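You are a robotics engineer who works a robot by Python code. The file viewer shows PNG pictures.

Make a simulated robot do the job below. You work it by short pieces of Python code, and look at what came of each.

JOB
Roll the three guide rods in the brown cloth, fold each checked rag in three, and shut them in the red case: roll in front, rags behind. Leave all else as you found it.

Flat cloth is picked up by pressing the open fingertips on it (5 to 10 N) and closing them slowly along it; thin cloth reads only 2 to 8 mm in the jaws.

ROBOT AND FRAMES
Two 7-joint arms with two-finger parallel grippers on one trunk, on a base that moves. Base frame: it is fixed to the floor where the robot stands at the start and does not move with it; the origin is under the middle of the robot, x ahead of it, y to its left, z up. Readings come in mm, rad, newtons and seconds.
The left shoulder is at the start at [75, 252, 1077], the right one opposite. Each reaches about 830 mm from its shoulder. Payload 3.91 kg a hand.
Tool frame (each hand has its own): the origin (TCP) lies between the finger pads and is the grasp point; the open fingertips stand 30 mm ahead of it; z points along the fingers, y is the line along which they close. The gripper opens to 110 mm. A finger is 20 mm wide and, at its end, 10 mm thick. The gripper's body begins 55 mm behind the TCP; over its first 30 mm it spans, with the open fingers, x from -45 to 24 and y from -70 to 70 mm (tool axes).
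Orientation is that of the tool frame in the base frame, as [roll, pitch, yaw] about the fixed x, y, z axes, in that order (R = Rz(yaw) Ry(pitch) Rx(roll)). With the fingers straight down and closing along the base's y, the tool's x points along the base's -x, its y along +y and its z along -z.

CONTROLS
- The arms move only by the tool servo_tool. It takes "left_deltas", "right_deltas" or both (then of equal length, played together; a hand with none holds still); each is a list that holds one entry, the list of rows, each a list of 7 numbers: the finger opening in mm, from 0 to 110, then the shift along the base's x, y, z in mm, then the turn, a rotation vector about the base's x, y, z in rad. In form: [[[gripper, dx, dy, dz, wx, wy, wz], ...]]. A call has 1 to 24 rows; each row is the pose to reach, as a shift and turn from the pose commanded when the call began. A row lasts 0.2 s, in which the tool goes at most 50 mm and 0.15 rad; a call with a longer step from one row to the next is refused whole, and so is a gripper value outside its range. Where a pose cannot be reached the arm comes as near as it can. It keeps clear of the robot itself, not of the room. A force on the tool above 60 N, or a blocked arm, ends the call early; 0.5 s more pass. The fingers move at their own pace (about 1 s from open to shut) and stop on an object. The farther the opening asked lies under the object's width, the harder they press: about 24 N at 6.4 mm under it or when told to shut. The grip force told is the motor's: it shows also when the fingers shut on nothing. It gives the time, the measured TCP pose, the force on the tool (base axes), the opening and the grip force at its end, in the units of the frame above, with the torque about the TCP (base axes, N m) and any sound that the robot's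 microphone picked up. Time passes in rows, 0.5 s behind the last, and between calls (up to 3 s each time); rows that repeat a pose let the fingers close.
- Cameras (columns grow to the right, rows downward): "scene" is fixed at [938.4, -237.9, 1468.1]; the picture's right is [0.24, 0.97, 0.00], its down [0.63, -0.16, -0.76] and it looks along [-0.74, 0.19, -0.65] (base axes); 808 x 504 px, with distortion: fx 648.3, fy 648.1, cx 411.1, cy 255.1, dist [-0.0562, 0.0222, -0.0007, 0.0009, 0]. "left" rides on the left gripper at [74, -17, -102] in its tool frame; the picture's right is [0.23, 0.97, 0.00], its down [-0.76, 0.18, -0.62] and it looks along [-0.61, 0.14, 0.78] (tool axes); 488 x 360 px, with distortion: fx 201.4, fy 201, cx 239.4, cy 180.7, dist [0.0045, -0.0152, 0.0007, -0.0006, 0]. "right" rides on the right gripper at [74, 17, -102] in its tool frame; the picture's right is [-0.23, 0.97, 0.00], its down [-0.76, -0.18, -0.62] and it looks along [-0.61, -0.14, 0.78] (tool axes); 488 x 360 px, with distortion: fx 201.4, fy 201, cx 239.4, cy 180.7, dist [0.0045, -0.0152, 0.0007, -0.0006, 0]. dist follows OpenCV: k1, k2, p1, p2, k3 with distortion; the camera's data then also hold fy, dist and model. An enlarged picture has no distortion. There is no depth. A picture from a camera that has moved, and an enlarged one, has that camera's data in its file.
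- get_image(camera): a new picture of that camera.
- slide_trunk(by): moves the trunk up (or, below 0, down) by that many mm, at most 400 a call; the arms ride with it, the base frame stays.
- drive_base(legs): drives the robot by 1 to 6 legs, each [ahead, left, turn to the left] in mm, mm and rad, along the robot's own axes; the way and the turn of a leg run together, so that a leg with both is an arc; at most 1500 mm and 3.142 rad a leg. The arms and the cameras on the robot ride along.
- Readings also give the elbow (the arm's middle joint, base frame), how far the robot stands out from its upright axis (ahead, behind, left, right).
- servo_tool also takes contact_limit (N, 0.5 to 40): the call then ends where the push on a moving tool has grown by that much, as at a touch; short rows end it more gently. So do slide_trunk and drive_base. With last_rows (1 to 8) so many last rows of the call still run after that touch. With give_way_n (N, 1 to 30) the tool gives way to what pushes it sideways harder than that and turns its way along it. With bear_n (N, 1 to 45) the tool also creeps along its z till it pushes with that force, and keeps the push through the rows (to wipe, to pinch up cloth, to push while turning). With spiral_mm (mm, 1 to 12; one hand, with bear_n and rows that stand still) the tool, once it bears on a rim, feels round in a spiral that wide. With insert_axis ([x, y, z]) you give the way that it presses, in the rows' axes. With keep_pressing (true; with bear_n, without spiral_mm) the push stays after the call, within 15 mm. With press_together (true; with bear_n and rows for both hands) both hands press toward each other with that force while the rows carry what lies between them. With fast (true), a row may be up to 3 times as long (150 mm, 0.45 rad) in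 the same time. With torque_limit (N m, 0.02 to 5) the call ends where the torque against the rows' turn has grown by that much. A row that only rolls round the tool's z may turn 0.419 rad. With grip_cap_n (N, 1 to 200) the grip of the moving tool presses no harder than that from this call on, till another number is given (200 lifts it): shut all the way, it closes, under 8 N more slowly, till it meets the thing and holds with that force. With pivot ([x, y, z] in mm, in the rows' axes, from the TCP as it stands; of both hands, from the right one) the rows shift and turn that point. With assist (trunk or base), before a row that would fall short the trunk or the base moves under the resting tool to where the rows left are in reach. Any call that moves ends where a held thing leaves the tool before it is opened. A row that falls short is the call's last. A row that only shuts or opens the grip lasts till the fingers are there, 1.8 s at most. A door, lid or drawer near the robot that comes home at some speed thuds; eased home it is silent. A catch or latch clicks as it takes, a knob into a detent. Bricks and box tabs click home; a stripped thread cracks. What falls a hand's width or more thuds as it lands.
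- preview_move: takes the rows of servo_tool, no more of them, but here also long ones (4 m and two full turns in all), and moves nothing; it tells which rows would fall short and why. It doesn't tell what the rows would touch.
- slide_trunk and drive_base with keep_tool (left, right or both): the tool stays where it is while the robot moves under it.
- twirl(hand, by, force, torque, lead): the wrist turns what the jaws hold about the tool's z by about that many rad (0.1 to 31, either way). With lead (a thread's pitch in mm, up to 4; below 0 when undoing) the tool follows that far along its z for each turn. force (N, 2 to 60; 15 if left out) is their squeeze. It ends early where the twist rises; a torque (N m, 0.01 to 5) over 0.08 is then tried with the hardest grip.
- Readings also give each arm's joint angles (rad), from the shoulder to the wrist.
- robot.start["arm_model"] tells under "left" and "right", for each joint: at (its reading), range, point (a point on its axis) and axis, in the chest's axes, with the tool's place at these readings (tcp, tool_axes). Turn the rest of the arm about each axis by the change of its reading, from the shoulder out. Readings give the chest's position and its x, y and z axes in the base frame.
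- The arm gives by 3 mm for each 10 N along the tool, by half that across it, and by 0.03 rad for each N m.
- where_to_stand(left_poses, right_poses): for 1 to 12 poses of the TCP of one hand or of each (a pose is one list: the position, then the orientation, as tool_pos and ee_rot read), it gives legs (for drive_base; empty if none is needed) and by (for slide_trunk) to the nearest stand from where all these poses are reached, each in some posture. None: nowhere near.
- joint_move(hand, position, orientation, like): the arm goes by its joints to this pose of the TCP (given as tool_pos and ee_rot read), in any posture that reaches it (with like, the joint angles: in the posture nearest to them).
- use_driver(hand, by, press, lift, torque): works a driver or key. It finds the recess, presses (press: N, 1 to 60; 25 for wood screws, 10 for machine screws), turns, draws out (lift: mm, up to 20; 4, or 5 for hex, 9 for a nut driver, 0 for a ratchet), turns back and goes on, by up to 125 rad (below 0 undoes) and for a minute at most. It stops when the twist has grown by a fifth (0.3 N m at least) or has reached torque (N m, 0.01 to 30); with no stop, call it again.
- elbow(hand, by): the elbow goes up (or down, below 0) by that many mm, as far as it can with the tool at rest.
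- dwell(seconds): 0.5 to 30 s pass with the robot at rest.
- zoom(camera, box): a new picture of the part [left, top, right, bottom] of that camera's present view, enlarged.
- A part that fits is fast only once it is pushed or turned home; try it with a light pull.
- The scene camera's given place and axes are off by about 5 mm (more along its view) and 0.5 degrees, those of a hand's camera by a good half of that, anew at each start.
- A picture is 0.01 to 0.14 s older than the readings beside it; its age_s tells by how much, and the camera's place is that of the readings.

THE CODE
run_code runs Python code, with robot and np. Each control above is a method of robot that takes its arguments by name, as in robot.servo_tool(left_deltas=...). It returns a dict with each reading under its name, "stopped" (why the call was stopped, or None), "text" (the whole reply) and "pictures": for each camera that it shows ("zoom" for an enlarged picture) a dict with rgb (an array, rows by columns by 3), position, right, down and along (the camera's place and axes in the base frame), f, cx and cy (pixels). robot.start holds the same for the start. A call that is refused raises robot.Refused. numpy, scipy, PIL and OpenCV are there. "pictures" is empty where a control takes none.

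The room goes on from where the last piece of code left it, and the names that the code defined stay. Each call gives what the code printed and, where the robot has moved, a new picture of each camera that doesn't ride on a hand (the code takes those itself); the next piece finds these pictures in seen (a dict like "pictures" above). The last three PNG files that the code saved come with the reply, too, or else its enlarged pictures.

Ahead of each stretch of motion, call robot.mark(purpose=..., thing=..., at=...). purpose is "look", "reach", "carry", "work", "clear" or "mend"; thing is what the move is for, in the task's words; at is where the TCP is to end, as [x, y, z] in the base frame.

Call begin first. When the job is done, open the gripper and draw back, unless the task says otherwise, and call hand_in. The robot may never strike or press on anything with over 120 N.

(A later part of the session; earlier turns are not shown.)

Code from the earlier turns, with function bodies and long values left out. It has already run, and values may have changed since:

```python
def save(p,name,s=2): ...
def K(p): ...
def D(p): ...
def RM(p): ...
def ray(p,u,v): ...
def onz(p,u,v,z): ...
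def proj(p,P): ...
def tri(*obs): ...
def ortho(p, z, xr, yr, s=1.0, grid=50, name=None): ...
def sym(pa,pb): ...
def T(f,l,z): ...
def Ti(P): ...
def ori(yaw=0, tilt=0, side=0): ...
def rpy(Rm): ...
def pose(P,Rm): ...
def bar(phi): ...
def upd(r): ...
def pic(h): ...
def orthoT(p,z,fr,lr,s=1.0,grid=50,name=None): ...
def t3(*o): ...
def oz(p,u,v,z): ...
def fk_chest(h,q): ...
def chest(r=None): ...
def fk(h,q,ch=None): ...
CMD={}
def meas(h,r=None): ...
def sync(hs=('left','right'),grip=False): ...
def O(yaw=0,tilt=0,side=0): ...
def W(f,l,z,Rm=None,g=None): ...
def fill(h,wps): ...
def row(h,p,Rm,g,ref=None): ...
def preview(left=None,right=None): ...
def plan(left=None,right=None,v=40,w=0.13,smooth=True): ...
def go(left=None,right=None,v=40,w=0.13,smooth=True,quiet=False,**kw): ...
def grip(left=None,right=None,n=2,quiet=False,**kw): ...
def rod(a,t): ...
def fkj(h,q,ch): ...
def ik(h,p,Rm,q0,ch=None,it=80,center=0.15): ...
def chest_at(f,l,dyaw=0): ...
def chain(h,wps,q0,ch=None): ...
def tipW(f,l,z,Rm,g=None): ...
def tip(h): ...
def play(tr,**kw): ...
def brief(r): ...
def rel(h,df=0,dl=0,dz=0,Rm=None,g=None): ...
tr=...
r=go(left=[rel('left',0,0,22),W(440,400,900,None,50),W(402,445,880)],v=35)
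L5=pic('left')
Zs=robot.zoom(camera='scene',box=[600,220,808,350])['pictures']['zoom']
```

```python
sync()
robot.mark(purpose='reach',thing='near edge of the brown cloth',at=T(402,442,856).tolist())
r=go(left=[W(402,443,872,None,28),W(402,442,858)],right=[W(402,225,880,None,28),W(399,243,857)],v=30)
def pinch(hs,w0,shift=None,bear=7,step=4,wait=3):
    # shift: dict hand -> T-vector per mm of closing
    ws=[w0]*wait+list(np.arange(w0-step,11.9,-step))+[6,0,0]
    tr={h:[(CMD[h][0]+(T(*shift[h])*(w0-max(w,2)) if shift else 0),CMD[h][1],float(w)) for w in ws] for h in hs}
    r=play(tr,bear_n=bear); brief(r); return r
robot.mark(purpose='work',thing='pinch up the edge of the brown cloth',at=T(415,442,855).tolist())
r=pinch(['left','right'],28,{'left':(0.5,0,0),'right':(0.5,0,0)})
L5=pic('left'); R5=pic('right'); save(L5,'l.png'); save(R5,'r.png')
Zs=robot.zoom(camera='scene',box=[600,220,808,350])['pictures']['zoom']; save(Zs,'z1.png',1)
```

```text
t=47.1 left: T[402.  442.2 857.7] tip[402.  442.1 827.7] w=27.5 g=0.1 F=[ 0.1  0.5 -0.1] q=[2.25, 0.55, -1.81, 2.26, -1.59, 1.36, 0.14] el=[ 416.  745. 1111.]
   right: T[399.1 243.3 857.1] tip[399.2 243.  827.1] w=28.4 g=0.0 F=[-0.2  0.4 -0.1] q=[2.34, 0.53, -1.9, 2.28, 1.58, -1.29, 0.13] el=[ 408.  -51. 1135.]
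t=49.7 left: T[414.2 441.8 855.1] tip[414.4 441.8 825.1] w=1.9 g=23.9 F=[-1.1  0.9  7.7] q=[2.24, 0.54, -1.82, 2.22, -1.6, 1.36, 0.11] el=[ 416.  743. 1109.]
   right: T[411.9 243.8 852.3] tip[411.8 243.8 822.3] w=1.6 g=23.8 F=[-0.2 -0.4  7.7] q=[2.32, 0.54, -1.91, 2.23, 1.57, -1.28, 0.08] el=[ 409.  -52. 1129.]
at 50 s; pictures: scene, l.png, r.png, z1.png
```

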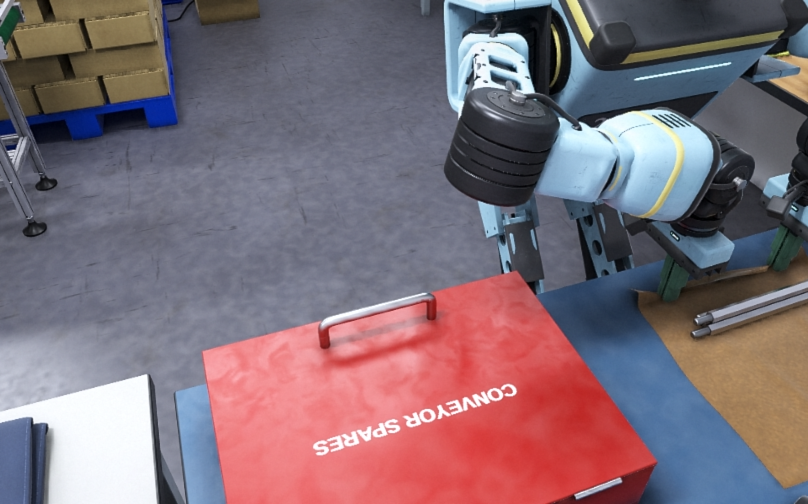

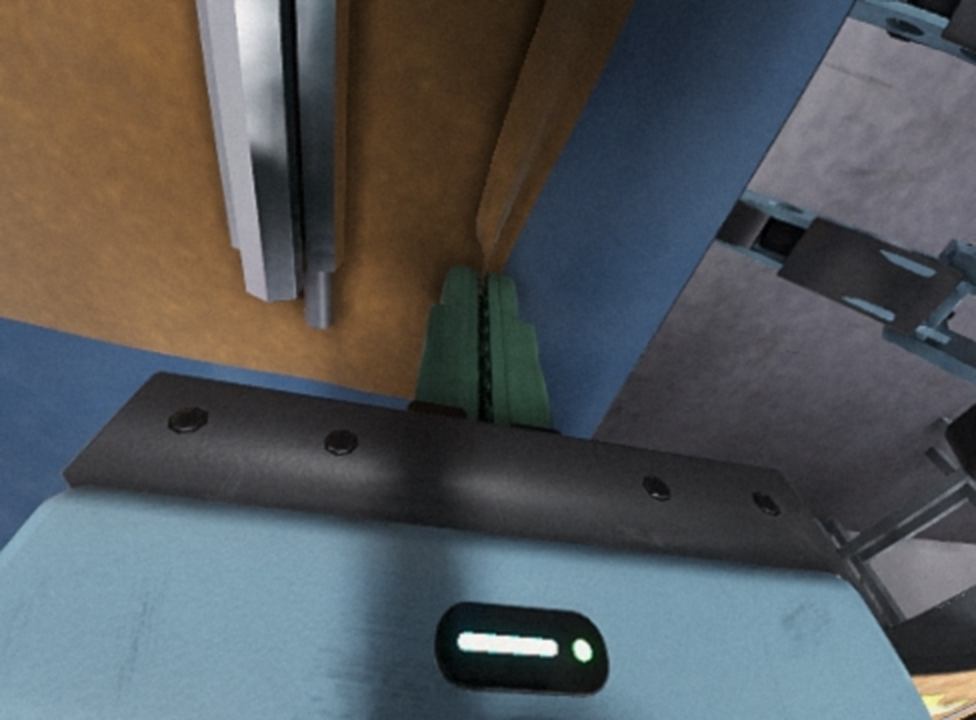

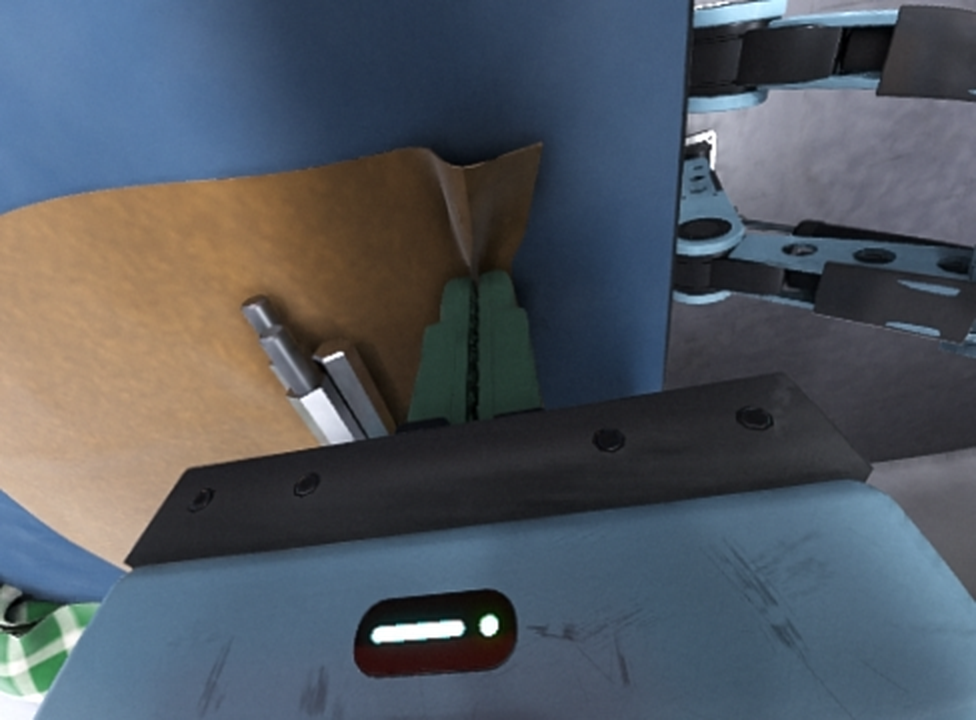

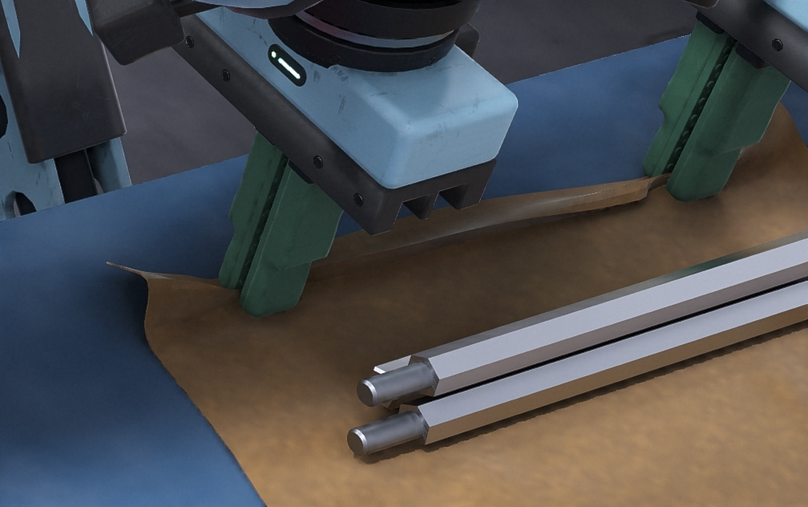

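```python
ZT={'left':825.3,'right':822.6}
LL={'left':442,'right':244}
def both(seq,ll=None,yaw=90):
    ll=ll or LL
    return {h:[tipW(f,ll[h],ZT[h]+dz,O(yaw,a),g) for f,dz,a,g in seq] for h in ('left','right')}
robot.mark(purpose='work',thing='lay the brown cloth over the rods',at=T(522,442,874).tolist())
r=go(**both([(420,15,0,0),(440,40,-8,0),(468,50,-20,0),(492,40,-33,0),(503,27,-40,0)]),v=14,w=0.08)
L5=pic('left'); R5=pic('right'); save(L5,'l.png'); save(R5,'r.png')
Zs=robot.zoom(camera='scene',box=[620,250,808,380])['pictures']['zoom']; save(Zs,'z1.png',1)
```

```text
t=52.4 left: T[522.7 442.1 872.9] tip[503.4 442.  849.9] w=1.9 g=24.3 F=[-0.8 -1.4 -0.3] q=[2.08, 0.31, -1.71, 1.25, -0.98, 1.83, -0.59] el=[ 442.  671. 1064.]
   right: T[521.8 243.2 870. ] tip[502.4 243.  847.1] w=1.6 g=24.1 F=[-0.1  1.2  0.2] q=[2.13, 0.3, -1.8, 1.24, 2.21, -1.8, -0.64] el=[ 440.   22. 1076.]
at 53 s; pictures: scene, l.png, r.png, z1.png
```

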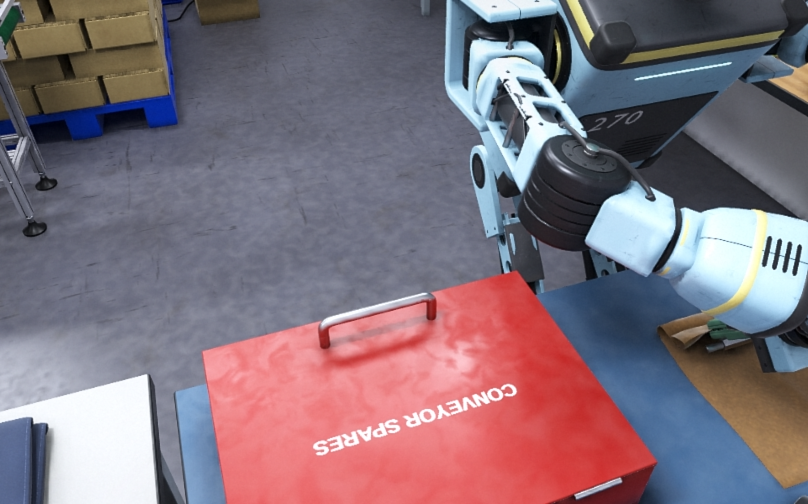

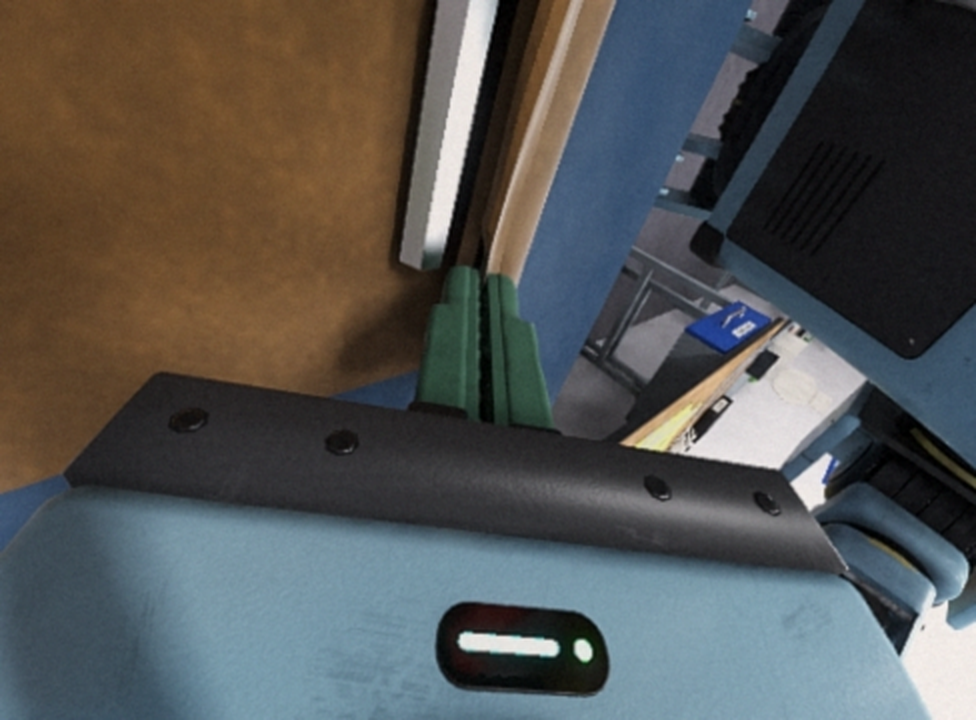

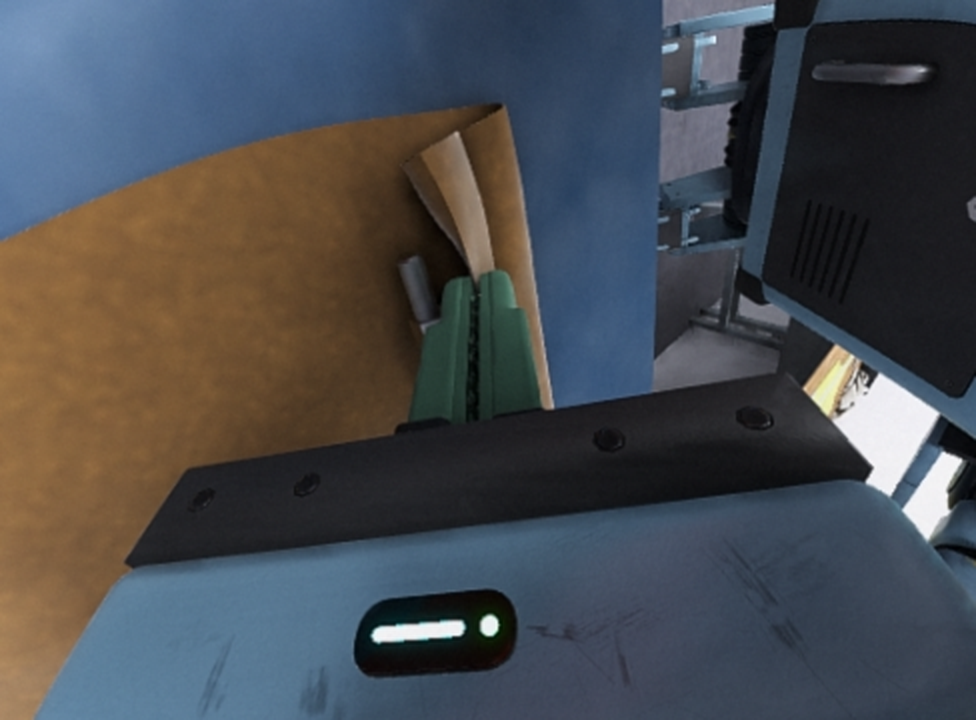

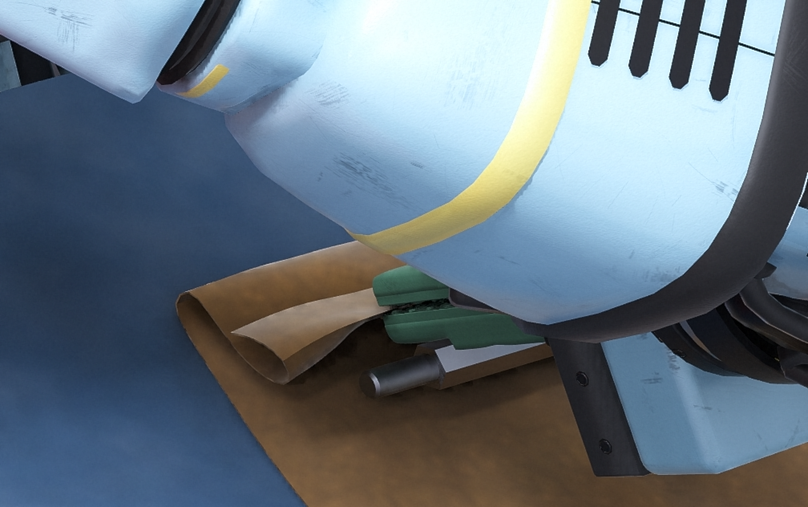

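```python
print('pin end',t3((Zs,370,383),(R5,408/2,258/2)))
print('fold end',t3((Zs,180,303),(R5,503/2,106/2)))
print('corner',t3((Zs,232,334),(R5,458/2,131/2)))
print('curl',t3((Zs,284,383),(R5,404/2,165/2)))
print('left rod end',oz(L5,420/2,266/2,833), oz(L5,455/2,0,833))
Za=robot.zoom(camera='left',box=[180,20,320,150])['pictures']['zoom']; save(Za,'z1.png',2)
Zb=robot.zoom(camera='right',box=[170,40,310,170])['pictures']['zoom']; save(Zb,'z2.png',2)
```

```text
pin end (array([513.7, 226.3, 823.8]), [0.1, 0.1])
fold end (array([457.3, 189.9, 823.7]), [2.3, 2.3])
corner (array([481.8, 192. , 829. ]), [0.3, 0.3])
curl (array([505.4, 195.8, 827.3]), [0.3, 0.3])
left rod end [519.3 436.4 833. ] [521.6 362.6 833. ]
at 53 s; pictures: z1.png, z2.png
```

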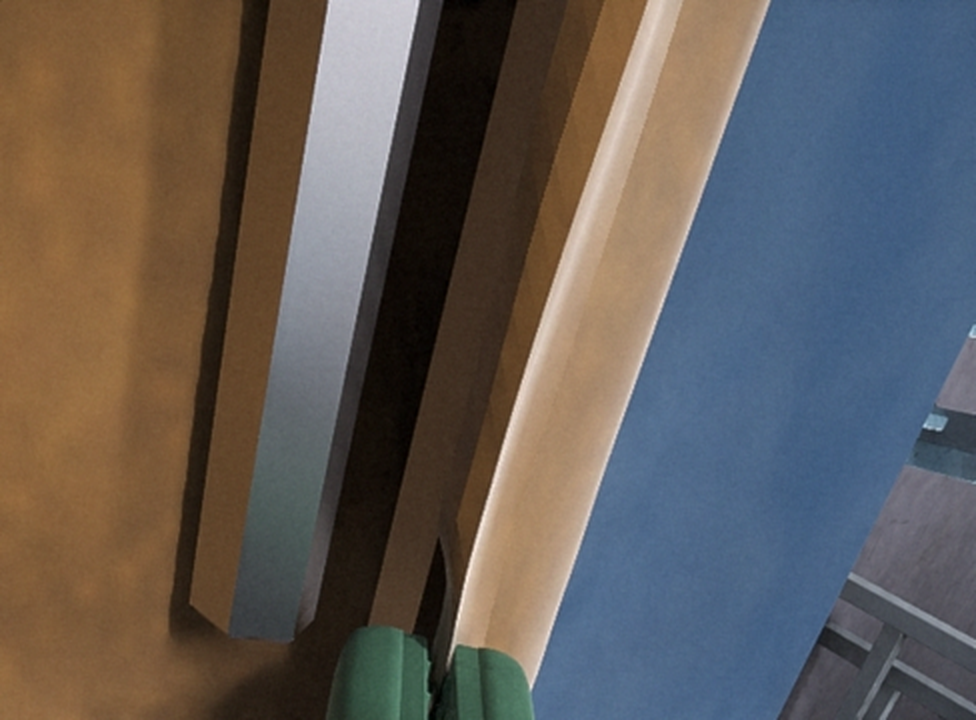

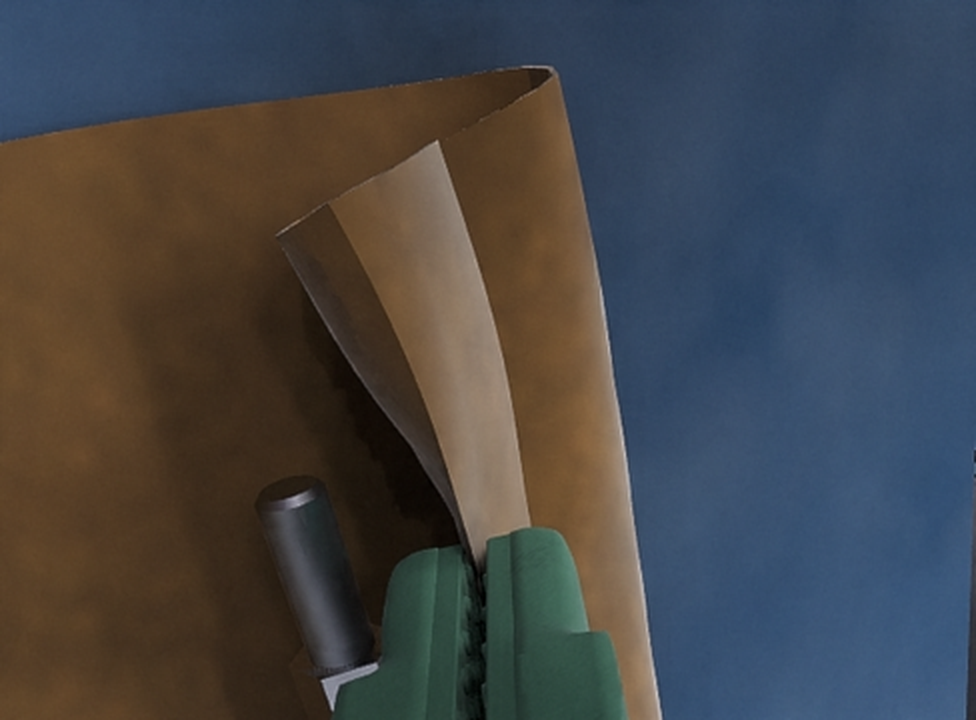

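```python
sync()
robot.mark(purpose='work',thing='draw the brown cloth over all three rods',at=T(558,442,862).tolist())
r=go(**both([(520,27,-40,0),(533,22,-38,0),(540,13,-35,0)]),v=7,w=0.08)
Za=robot.zoom(camera='left',box=[150,0,370,162])['pictures']['zoom']; save(Za,'z1.png',2)
Zb=robot.zoom(camera='right',box=[150,20,350,170])['pictures']['zoom']; save(Zb,'z2.png',2)
Zs=robot.zoom(camera='scene',box=[620,280,808,398])['pictures']['zoom']; save(Zs,'z3.png',1)
```

```text
t=54.4 left: T[558.4 442.1 863. ] tip[541.1 442.2 838.5] w=1.9 g=24.0 F=[-0.5 -0.9  0.4] q=[2.1, 0.25, -1.75, 1.1, -1.04, 1.81, -0.7] el=[ 446.  650. 1068.]
   right: T[557.5 244.2 860.7] tip[540.3 244.1 836.1] w=1.6 g=23.8 F=[-0.   0.9 -0.2] q=[2.13, 0.24, -1.82, 1.11, 2.15, -1.77, -0.74] el=[ 442.   41. 1077.]
at 56 s; pictures: scene, z1.png, z2.png, z3.png
```

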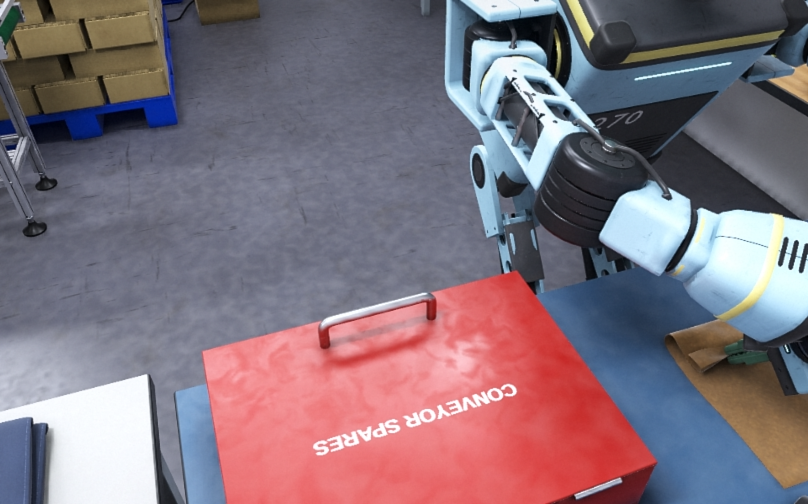

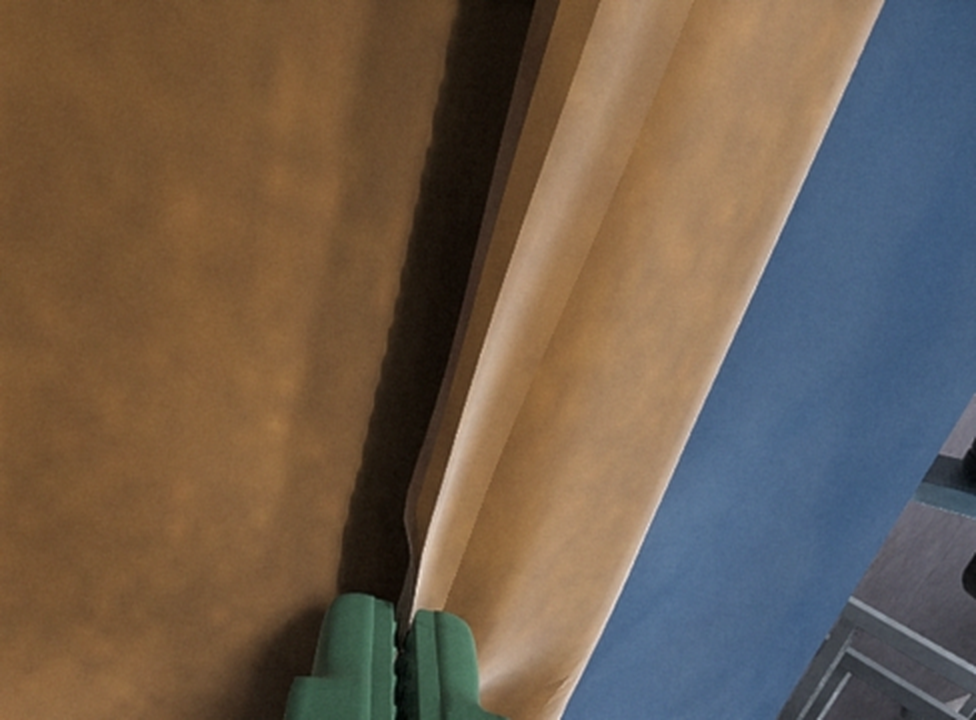

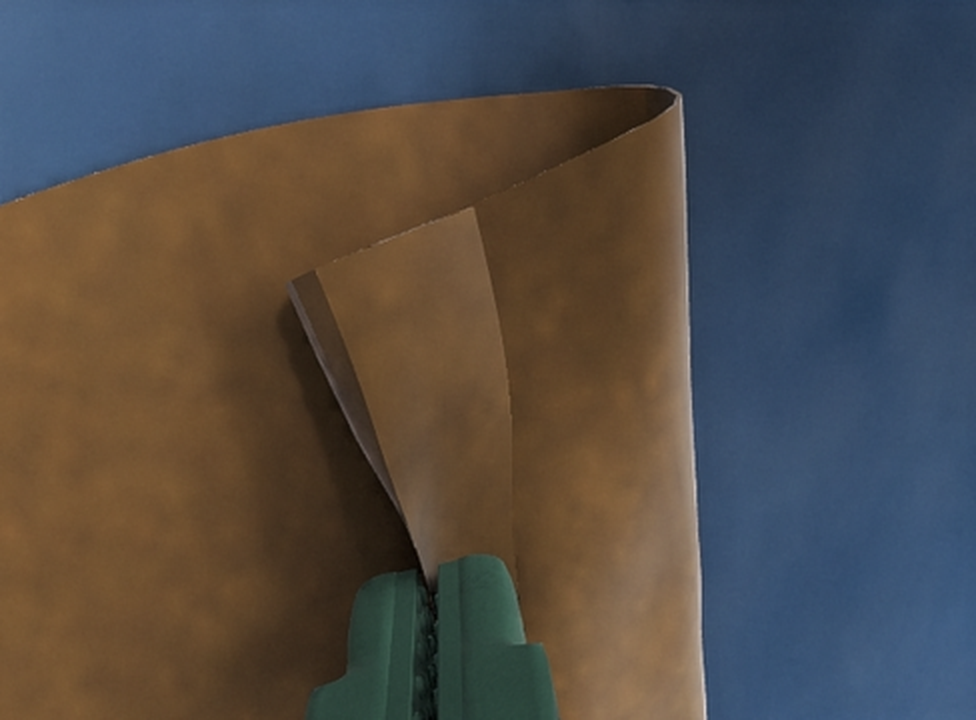

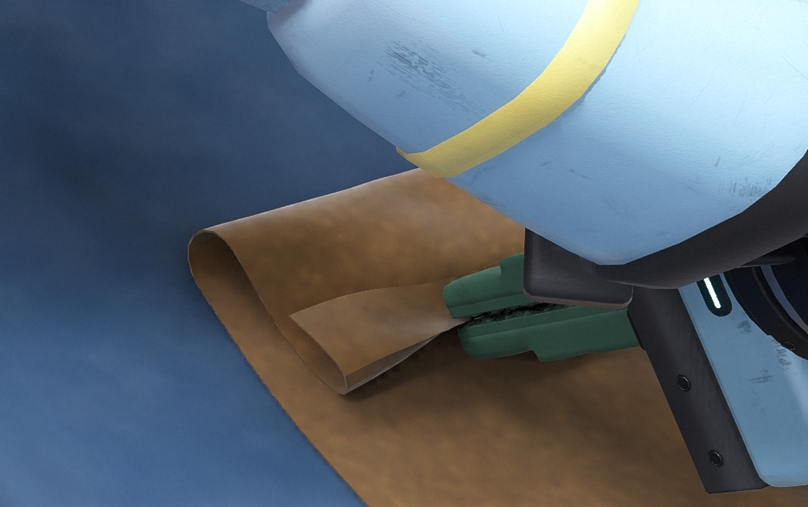

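```python
LL={'left':424,'right':262}
robot.mark(purpose='reach',thing='bundle of rods in the brown cloth',at=T(495,424,895).tolist())
r=grip(left=22,right=22,n=1,quiet=True)
a=both([(562,32,-32,30)],{'left':442,'right':244}); b=both([(540,52,-12,80),(505,42,10,80)])
seq={h:a[h]+b[h] for h in a}
preview(**seq)
r=go(**seq,v=30)
L6=pic('left'); R6=pic('right')
orthoT(R6,838,(420,620),(150,400),3,name='o1.png');orthoT(L6,838,(420,620),(320,570),3,name='o2.png')
Zs=robot.zoom(camera='scene',box=[620,280,808,398])['pictures']['zoom']; save(Zs,'z3.png',1)
```

```text
every row is in reach
t=58.6 left: T[500.6 424.4 896.6] tip[505.8 424.5 867.1] w=79.9 g=0.1 F=[ 0.2 -0.   0.6] q=[2.34, 0.48, -1.8, 2.02, -1.62, 1.37, -0.02] el=[ 421.  724. 1141.]
   right: T[500.3 262.  894. ] tip[505.6 261.9 864.5] w=79.4 g=0.1 F=[ 0.2  0.3 -0.2] q=[2.42, 0.46, -1.9, 2.03, 1.55, -1.27, -0.03] el=[ 411.  -30. 1163.]
at 59 s; pictures: scene, o1.png, o2.png, z3.png
```

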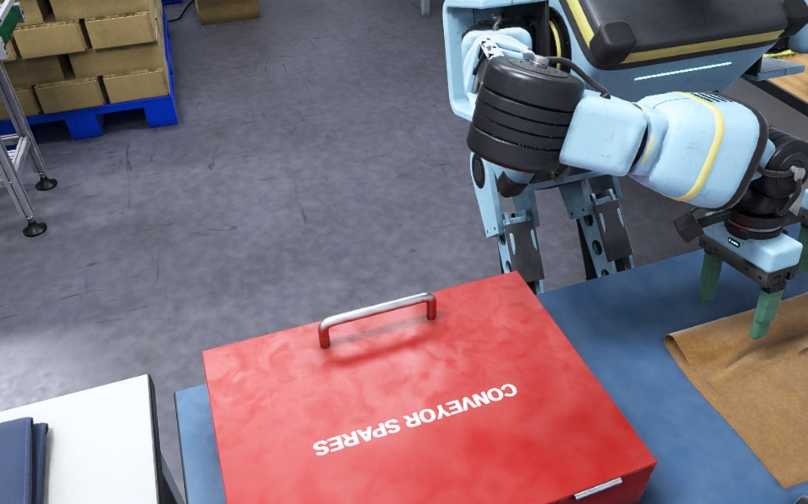

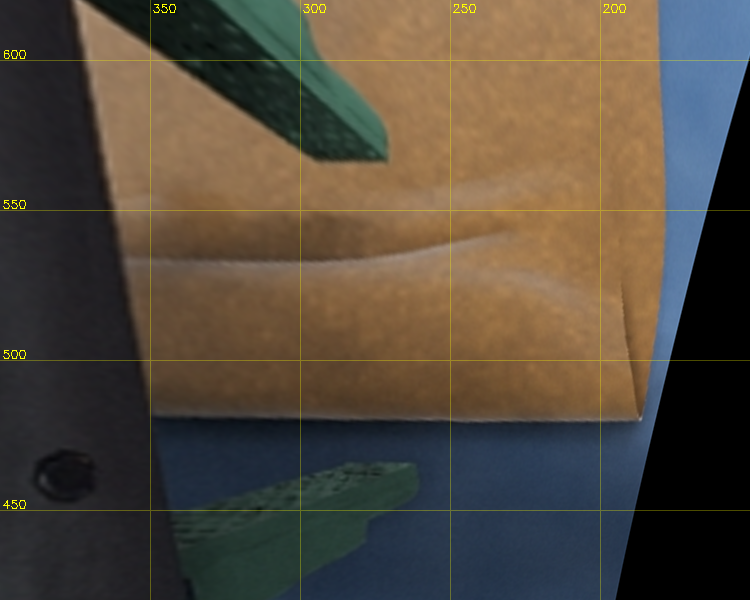

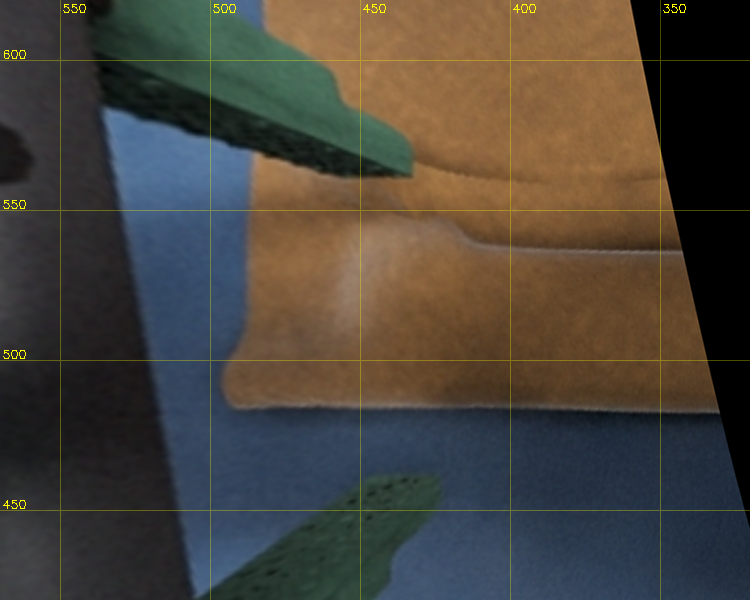

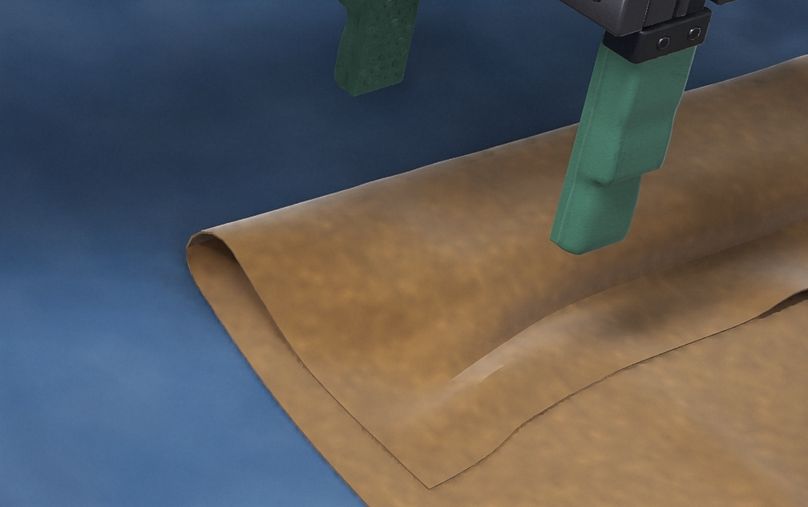

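```python
FO={'left':1.5,'right':-1.0}
def both(seq,ll=None,yaw=90):
    ll=ll or LL
    return {h:[tipW(f+FO[h],ll[h],ZT[h]+dz,O(yaw,a),g) for f,dz,a,g in seq] for h in ('left','right')}
r=go(**both([(507,22,0,70),(507,2.5,0,70)]),v=20,quiet=True)
robot.mark(purpose='work',thing='roll the rods in the brown cloth',at=T(507,424,858).tolist())
tr={h:[(CMD[h][0],CMD[h][1],g) for g in (56,46,20,20)] for h in ('left','right')}
r=play(tr); brief(r)
Zb=robot.zoom(camera='right',box=[130,0,370,175])['pictures']['zoom']; save(Zb,'z2.png',2)
Zs=robot.zoom(camera='scene',box=[620,280,808,398])['pictures']['zoom']; save(Zs,'z3.png',1)
```

```text
t=61.3 left: T[508.5 424.5 857.4] tip[508.5 424.5 827.4] w=49.4 g=23.6 F=[-0.4  0.5  0.6] q=[2.25, 0.45, -1.83, 1.86, -1.51, 1.35, -0.18] el=[ 428.  715. 1114.]
   right: T[506.5 261.8 854.6] tip[506.8 261.7 824.6] w=49.4 g=23.9 F=[ 2.  -0.6 -0.2] q=[2.31, 0.44, -1.91, 1.88, 1.66, -1.28, -0.18] el=[ 422.  -22. 1131.]
at 61 s; pictures: scene, z2.png, z3.png
```

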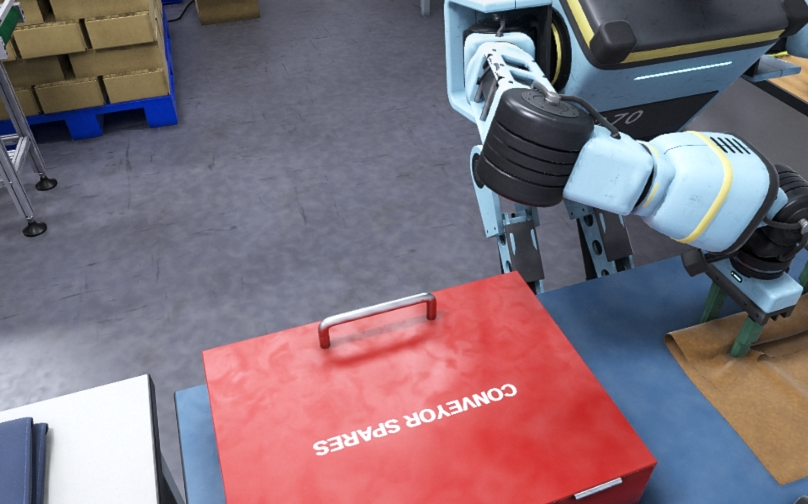

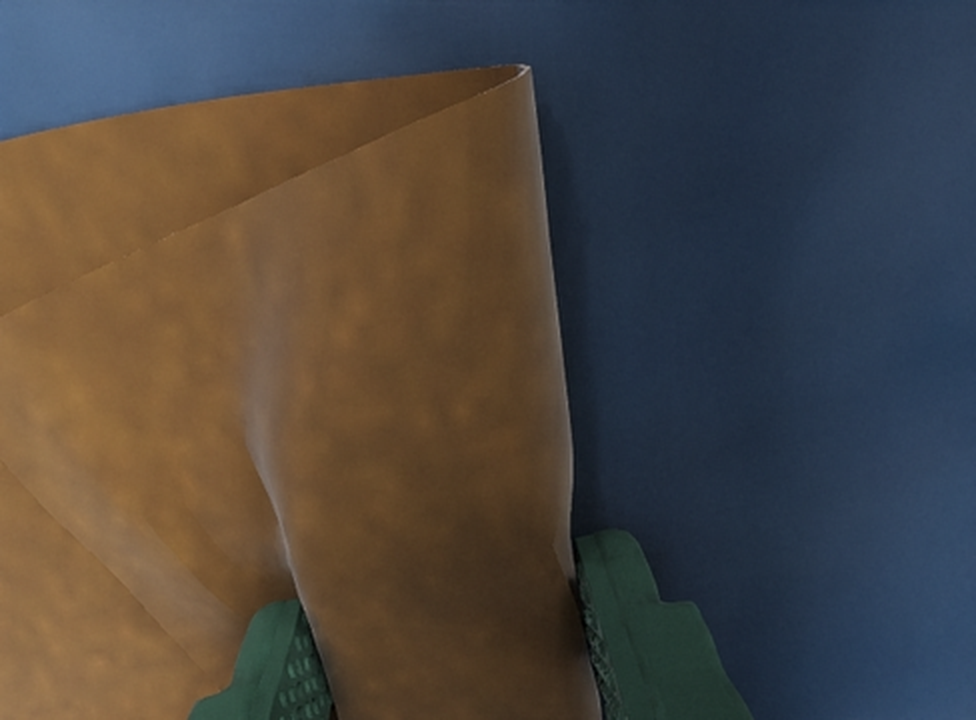

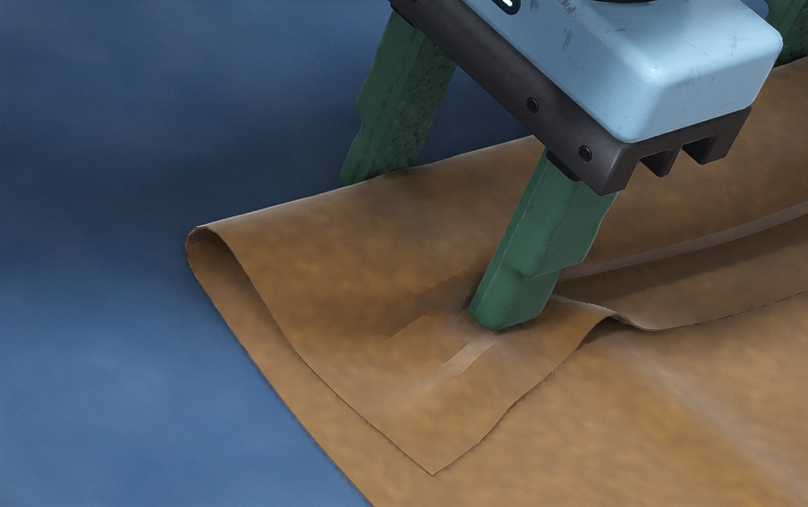

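```python
sync()
robot.mark(purpose='work',thing='roll the rods in the brown cloth',at=T(560,424,872).tolist())
r=grip(left=62,right=62,n=1,quiet=True)
r=go(**both([(507,24,0,62),(497,26,0,20),(490,20,0,20)]),v=15,quiet=True)
def stroke(dist,bear=3,step=6,wait=3):
    n=int(round(dist/step))
    ds=[0]*wait+list(np.linspace(0,dist,n+1)[1:])
    tr={h:[(CMD[h][0]+T(d,0,0),CMD[h][1],CMD[h][2]) for d in ds] for h in ('left','right')}
    r=play(tr,bear_n=bear); brief(r); return r
r=stroke(60)
Zb=robot.zoom(camera='right',box=[130,0,370,175])['pictures']['zoom']; save(Zb,'z2.png',2)
Zs=robot.zoom(camera='scene',box=[620,300,808,418])['pictures']['zoom']; save(Zs,'z3.png',1)
```

```text
t=66.4 left: T[551.7 423.7 872.5] tip[551.6 423.7 842.5] w=20.2 g=0.1 F=[-0.3  0.2  5.3] q=[2.24, 0.41, -1.79, 1.69, -1.47, 1.39, -0.3] el=[ 433.  703. 1114.]
   right: T[549.  261.9 869.2] tip[548.9 262.  839.2] w=20.0 g=0.0 F=[ 0.1 -0.4  4.6] q=[2.3, 0.41, -1.87, 1.7, 1.72, -1.33, -0.34] el=[ 426.  -12. 1129.]
at 67 s; pictures: scene, z2.png, z3.png
```

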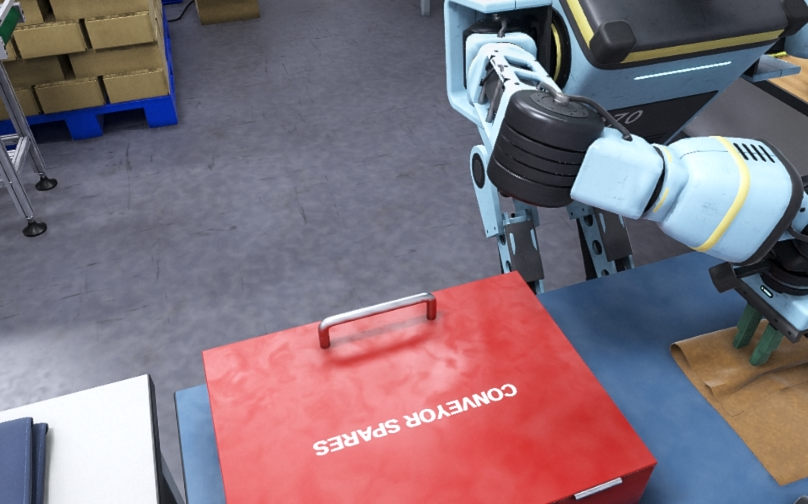

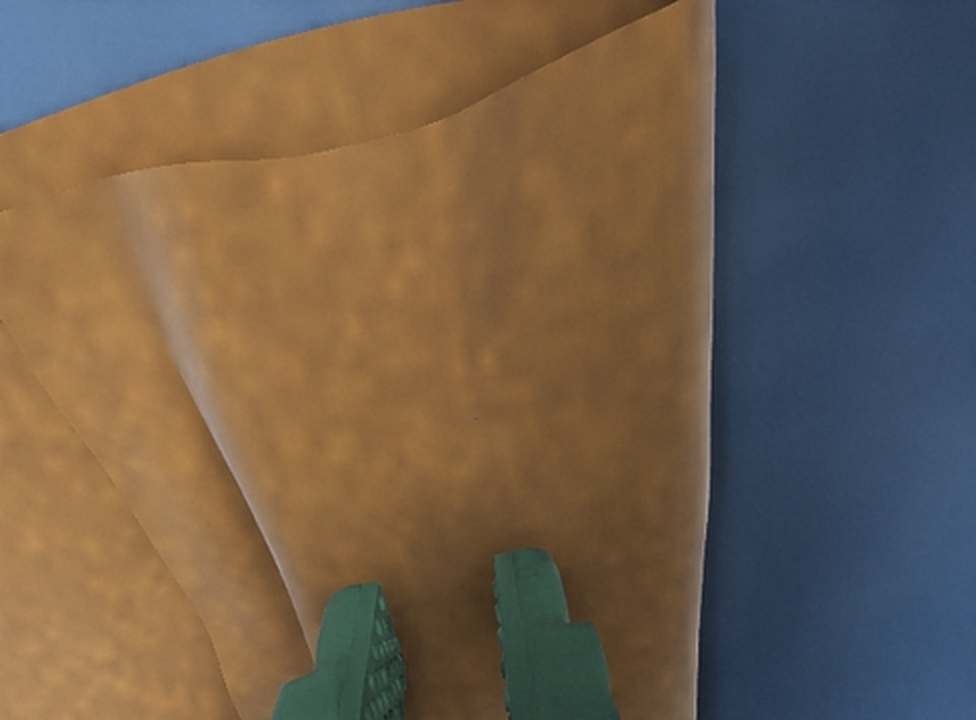

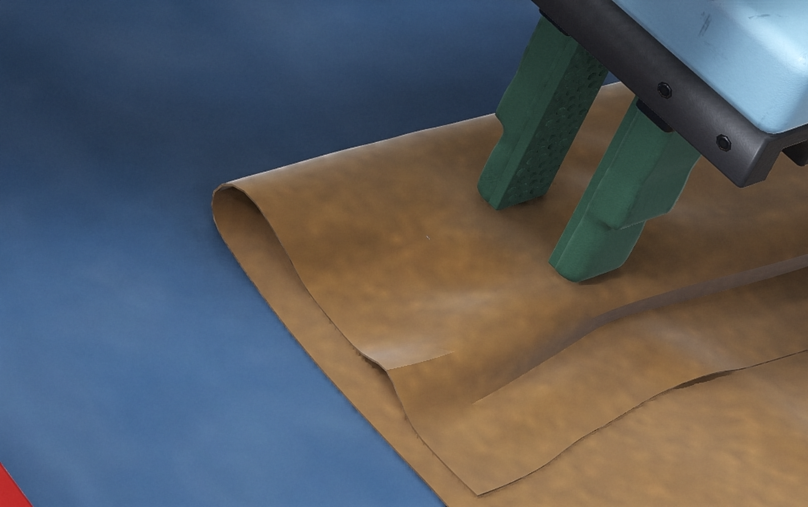

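```python
L6=pic('left'); R6=pic('right')
Zw=robot.zoom(camera='right',box=[0,0,400,260])['pictures']['zoom']
orthoT(R6,830,(460,740),(150,380),3,name='o1.png');orthoT(L6,830,(460,740),(320,570),3,name='o2.png')
Zs2=robot.zoom(camera='scene',box=[620,330,808,504])['pictures']['zoom']; save(Zs2,'z3.png',1)
print('flap corner',oz(Zs,479,494,825),'fold',oz(Zs,214,205,831),'front crease',oz(Zs,610,315,830),oz(Zs,800,260,830))
```

```text
flap corner [612.6 183.8 825. ] fold [500.3 176.6 831. ] front crease [576.8 261.6 830. ] [579.8 331.9 830. ]
at 71 s; pictures: o1.png, o2.png, z3.png
```

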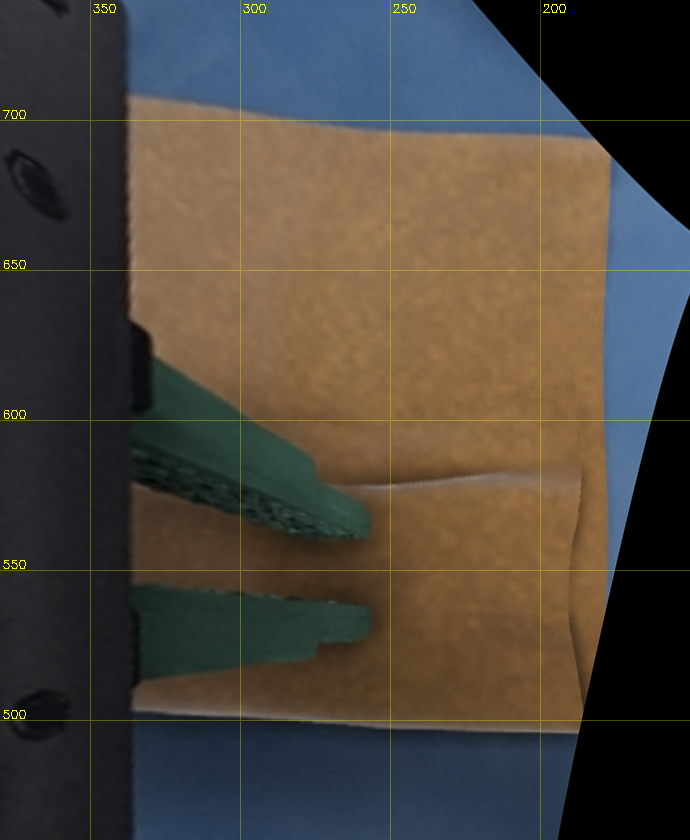

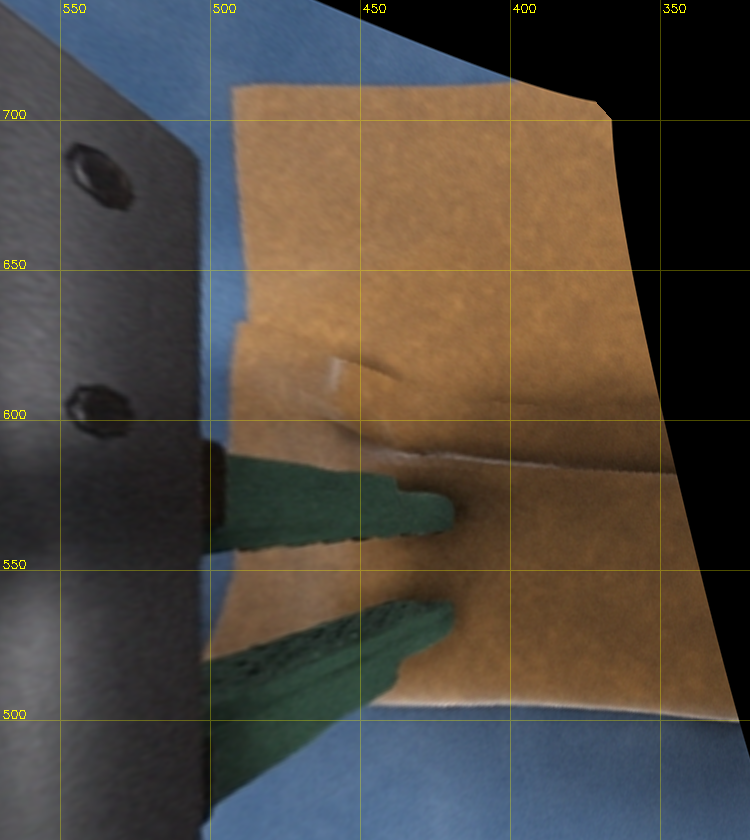

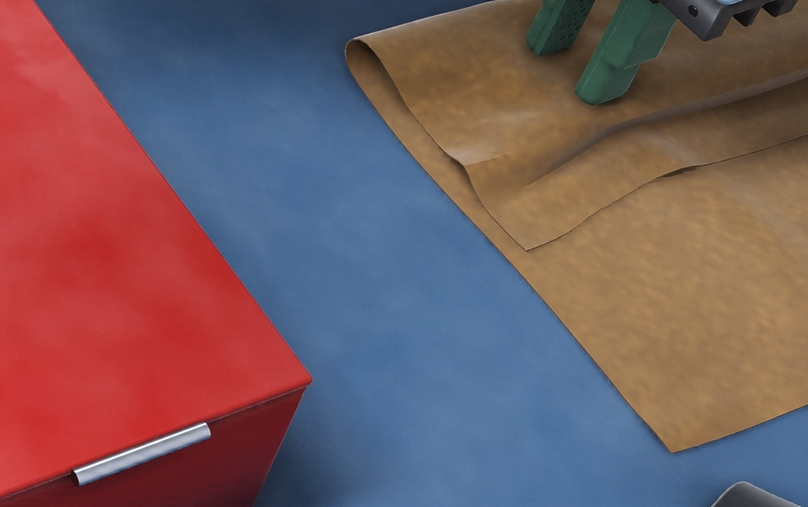

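```python
sync()
robot.mark(purpose='mend',thing='gather the rods in the brown cloth again',at=T(529,424,858).tolist())
def bothf(seq):  # seq: (f_left,f_right,dz,a,g)
    return {h:[tipW(s[i],LL[h],ZT[h]+s[2],O(90,s[3]),s[4]) for s in seq] for i,h in enumerate(('left','right'))}
r=go(**bothf([(551,548,27,0,20),(548,541,27,0,98)]),v=12,quiet=True)
r=grip(left=98,right=98,n=1,quiet=True)
r=go(**bothf([(547,539,3,0,98)]),v=12,quiet=True)
tr={}
for h,f0,f1 in (('left',547,529),('right',539,525)):
    tr[h]=[tipW(f0+(f1-f0)*min(1,(98-g)/48),LL[h],ZT[h]+2.5,O(90),g) for g in (90,82,74,66,58,50,20,20)]
r=play(tr); brief(r)
Zb=robot.zoom(camera='right',box=[100,0,370,175])['pictures']['zoom']; save(Zb,'z2.png',2)
Za=robot.zoom(camera='left',box=[100,0,370,200])['pictures']['zoom']; save(Za,'z1.png',2)
Zs=robot.zoom(camera='scene',box=[620,300,808,418])['pictures']['zoom']; save(Zs,'z3.png',1)
```

```text
STOPPED stopped in row 6 (right hand): the held thing left the tool; the commanded pose is now the measured one
t=76.2 left: T[528.7 424.2 856.9] tip[528.8 424.2 826.9] w=51.0 g=2.6 F=[-0.7 -0.1  0.9] q=[2.23, 0.44, -1.81, 1.78, -1.51, 1.36, -0.23] el=[ 430.  710. 1108.]
   right: T[525.8 261.5 854.2] tip[526.  261.6 824.2] w=49.7 g=21.9 F=[ 1.  -0.4  0.7] q=[2.3, 0.43, -1.9, 1.8, 1.67, -1.29, -0.23] el=[ 423.  -19. 1126.]
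at 76 s; pictures: scene, z2.png, z1.png, z3.png
```

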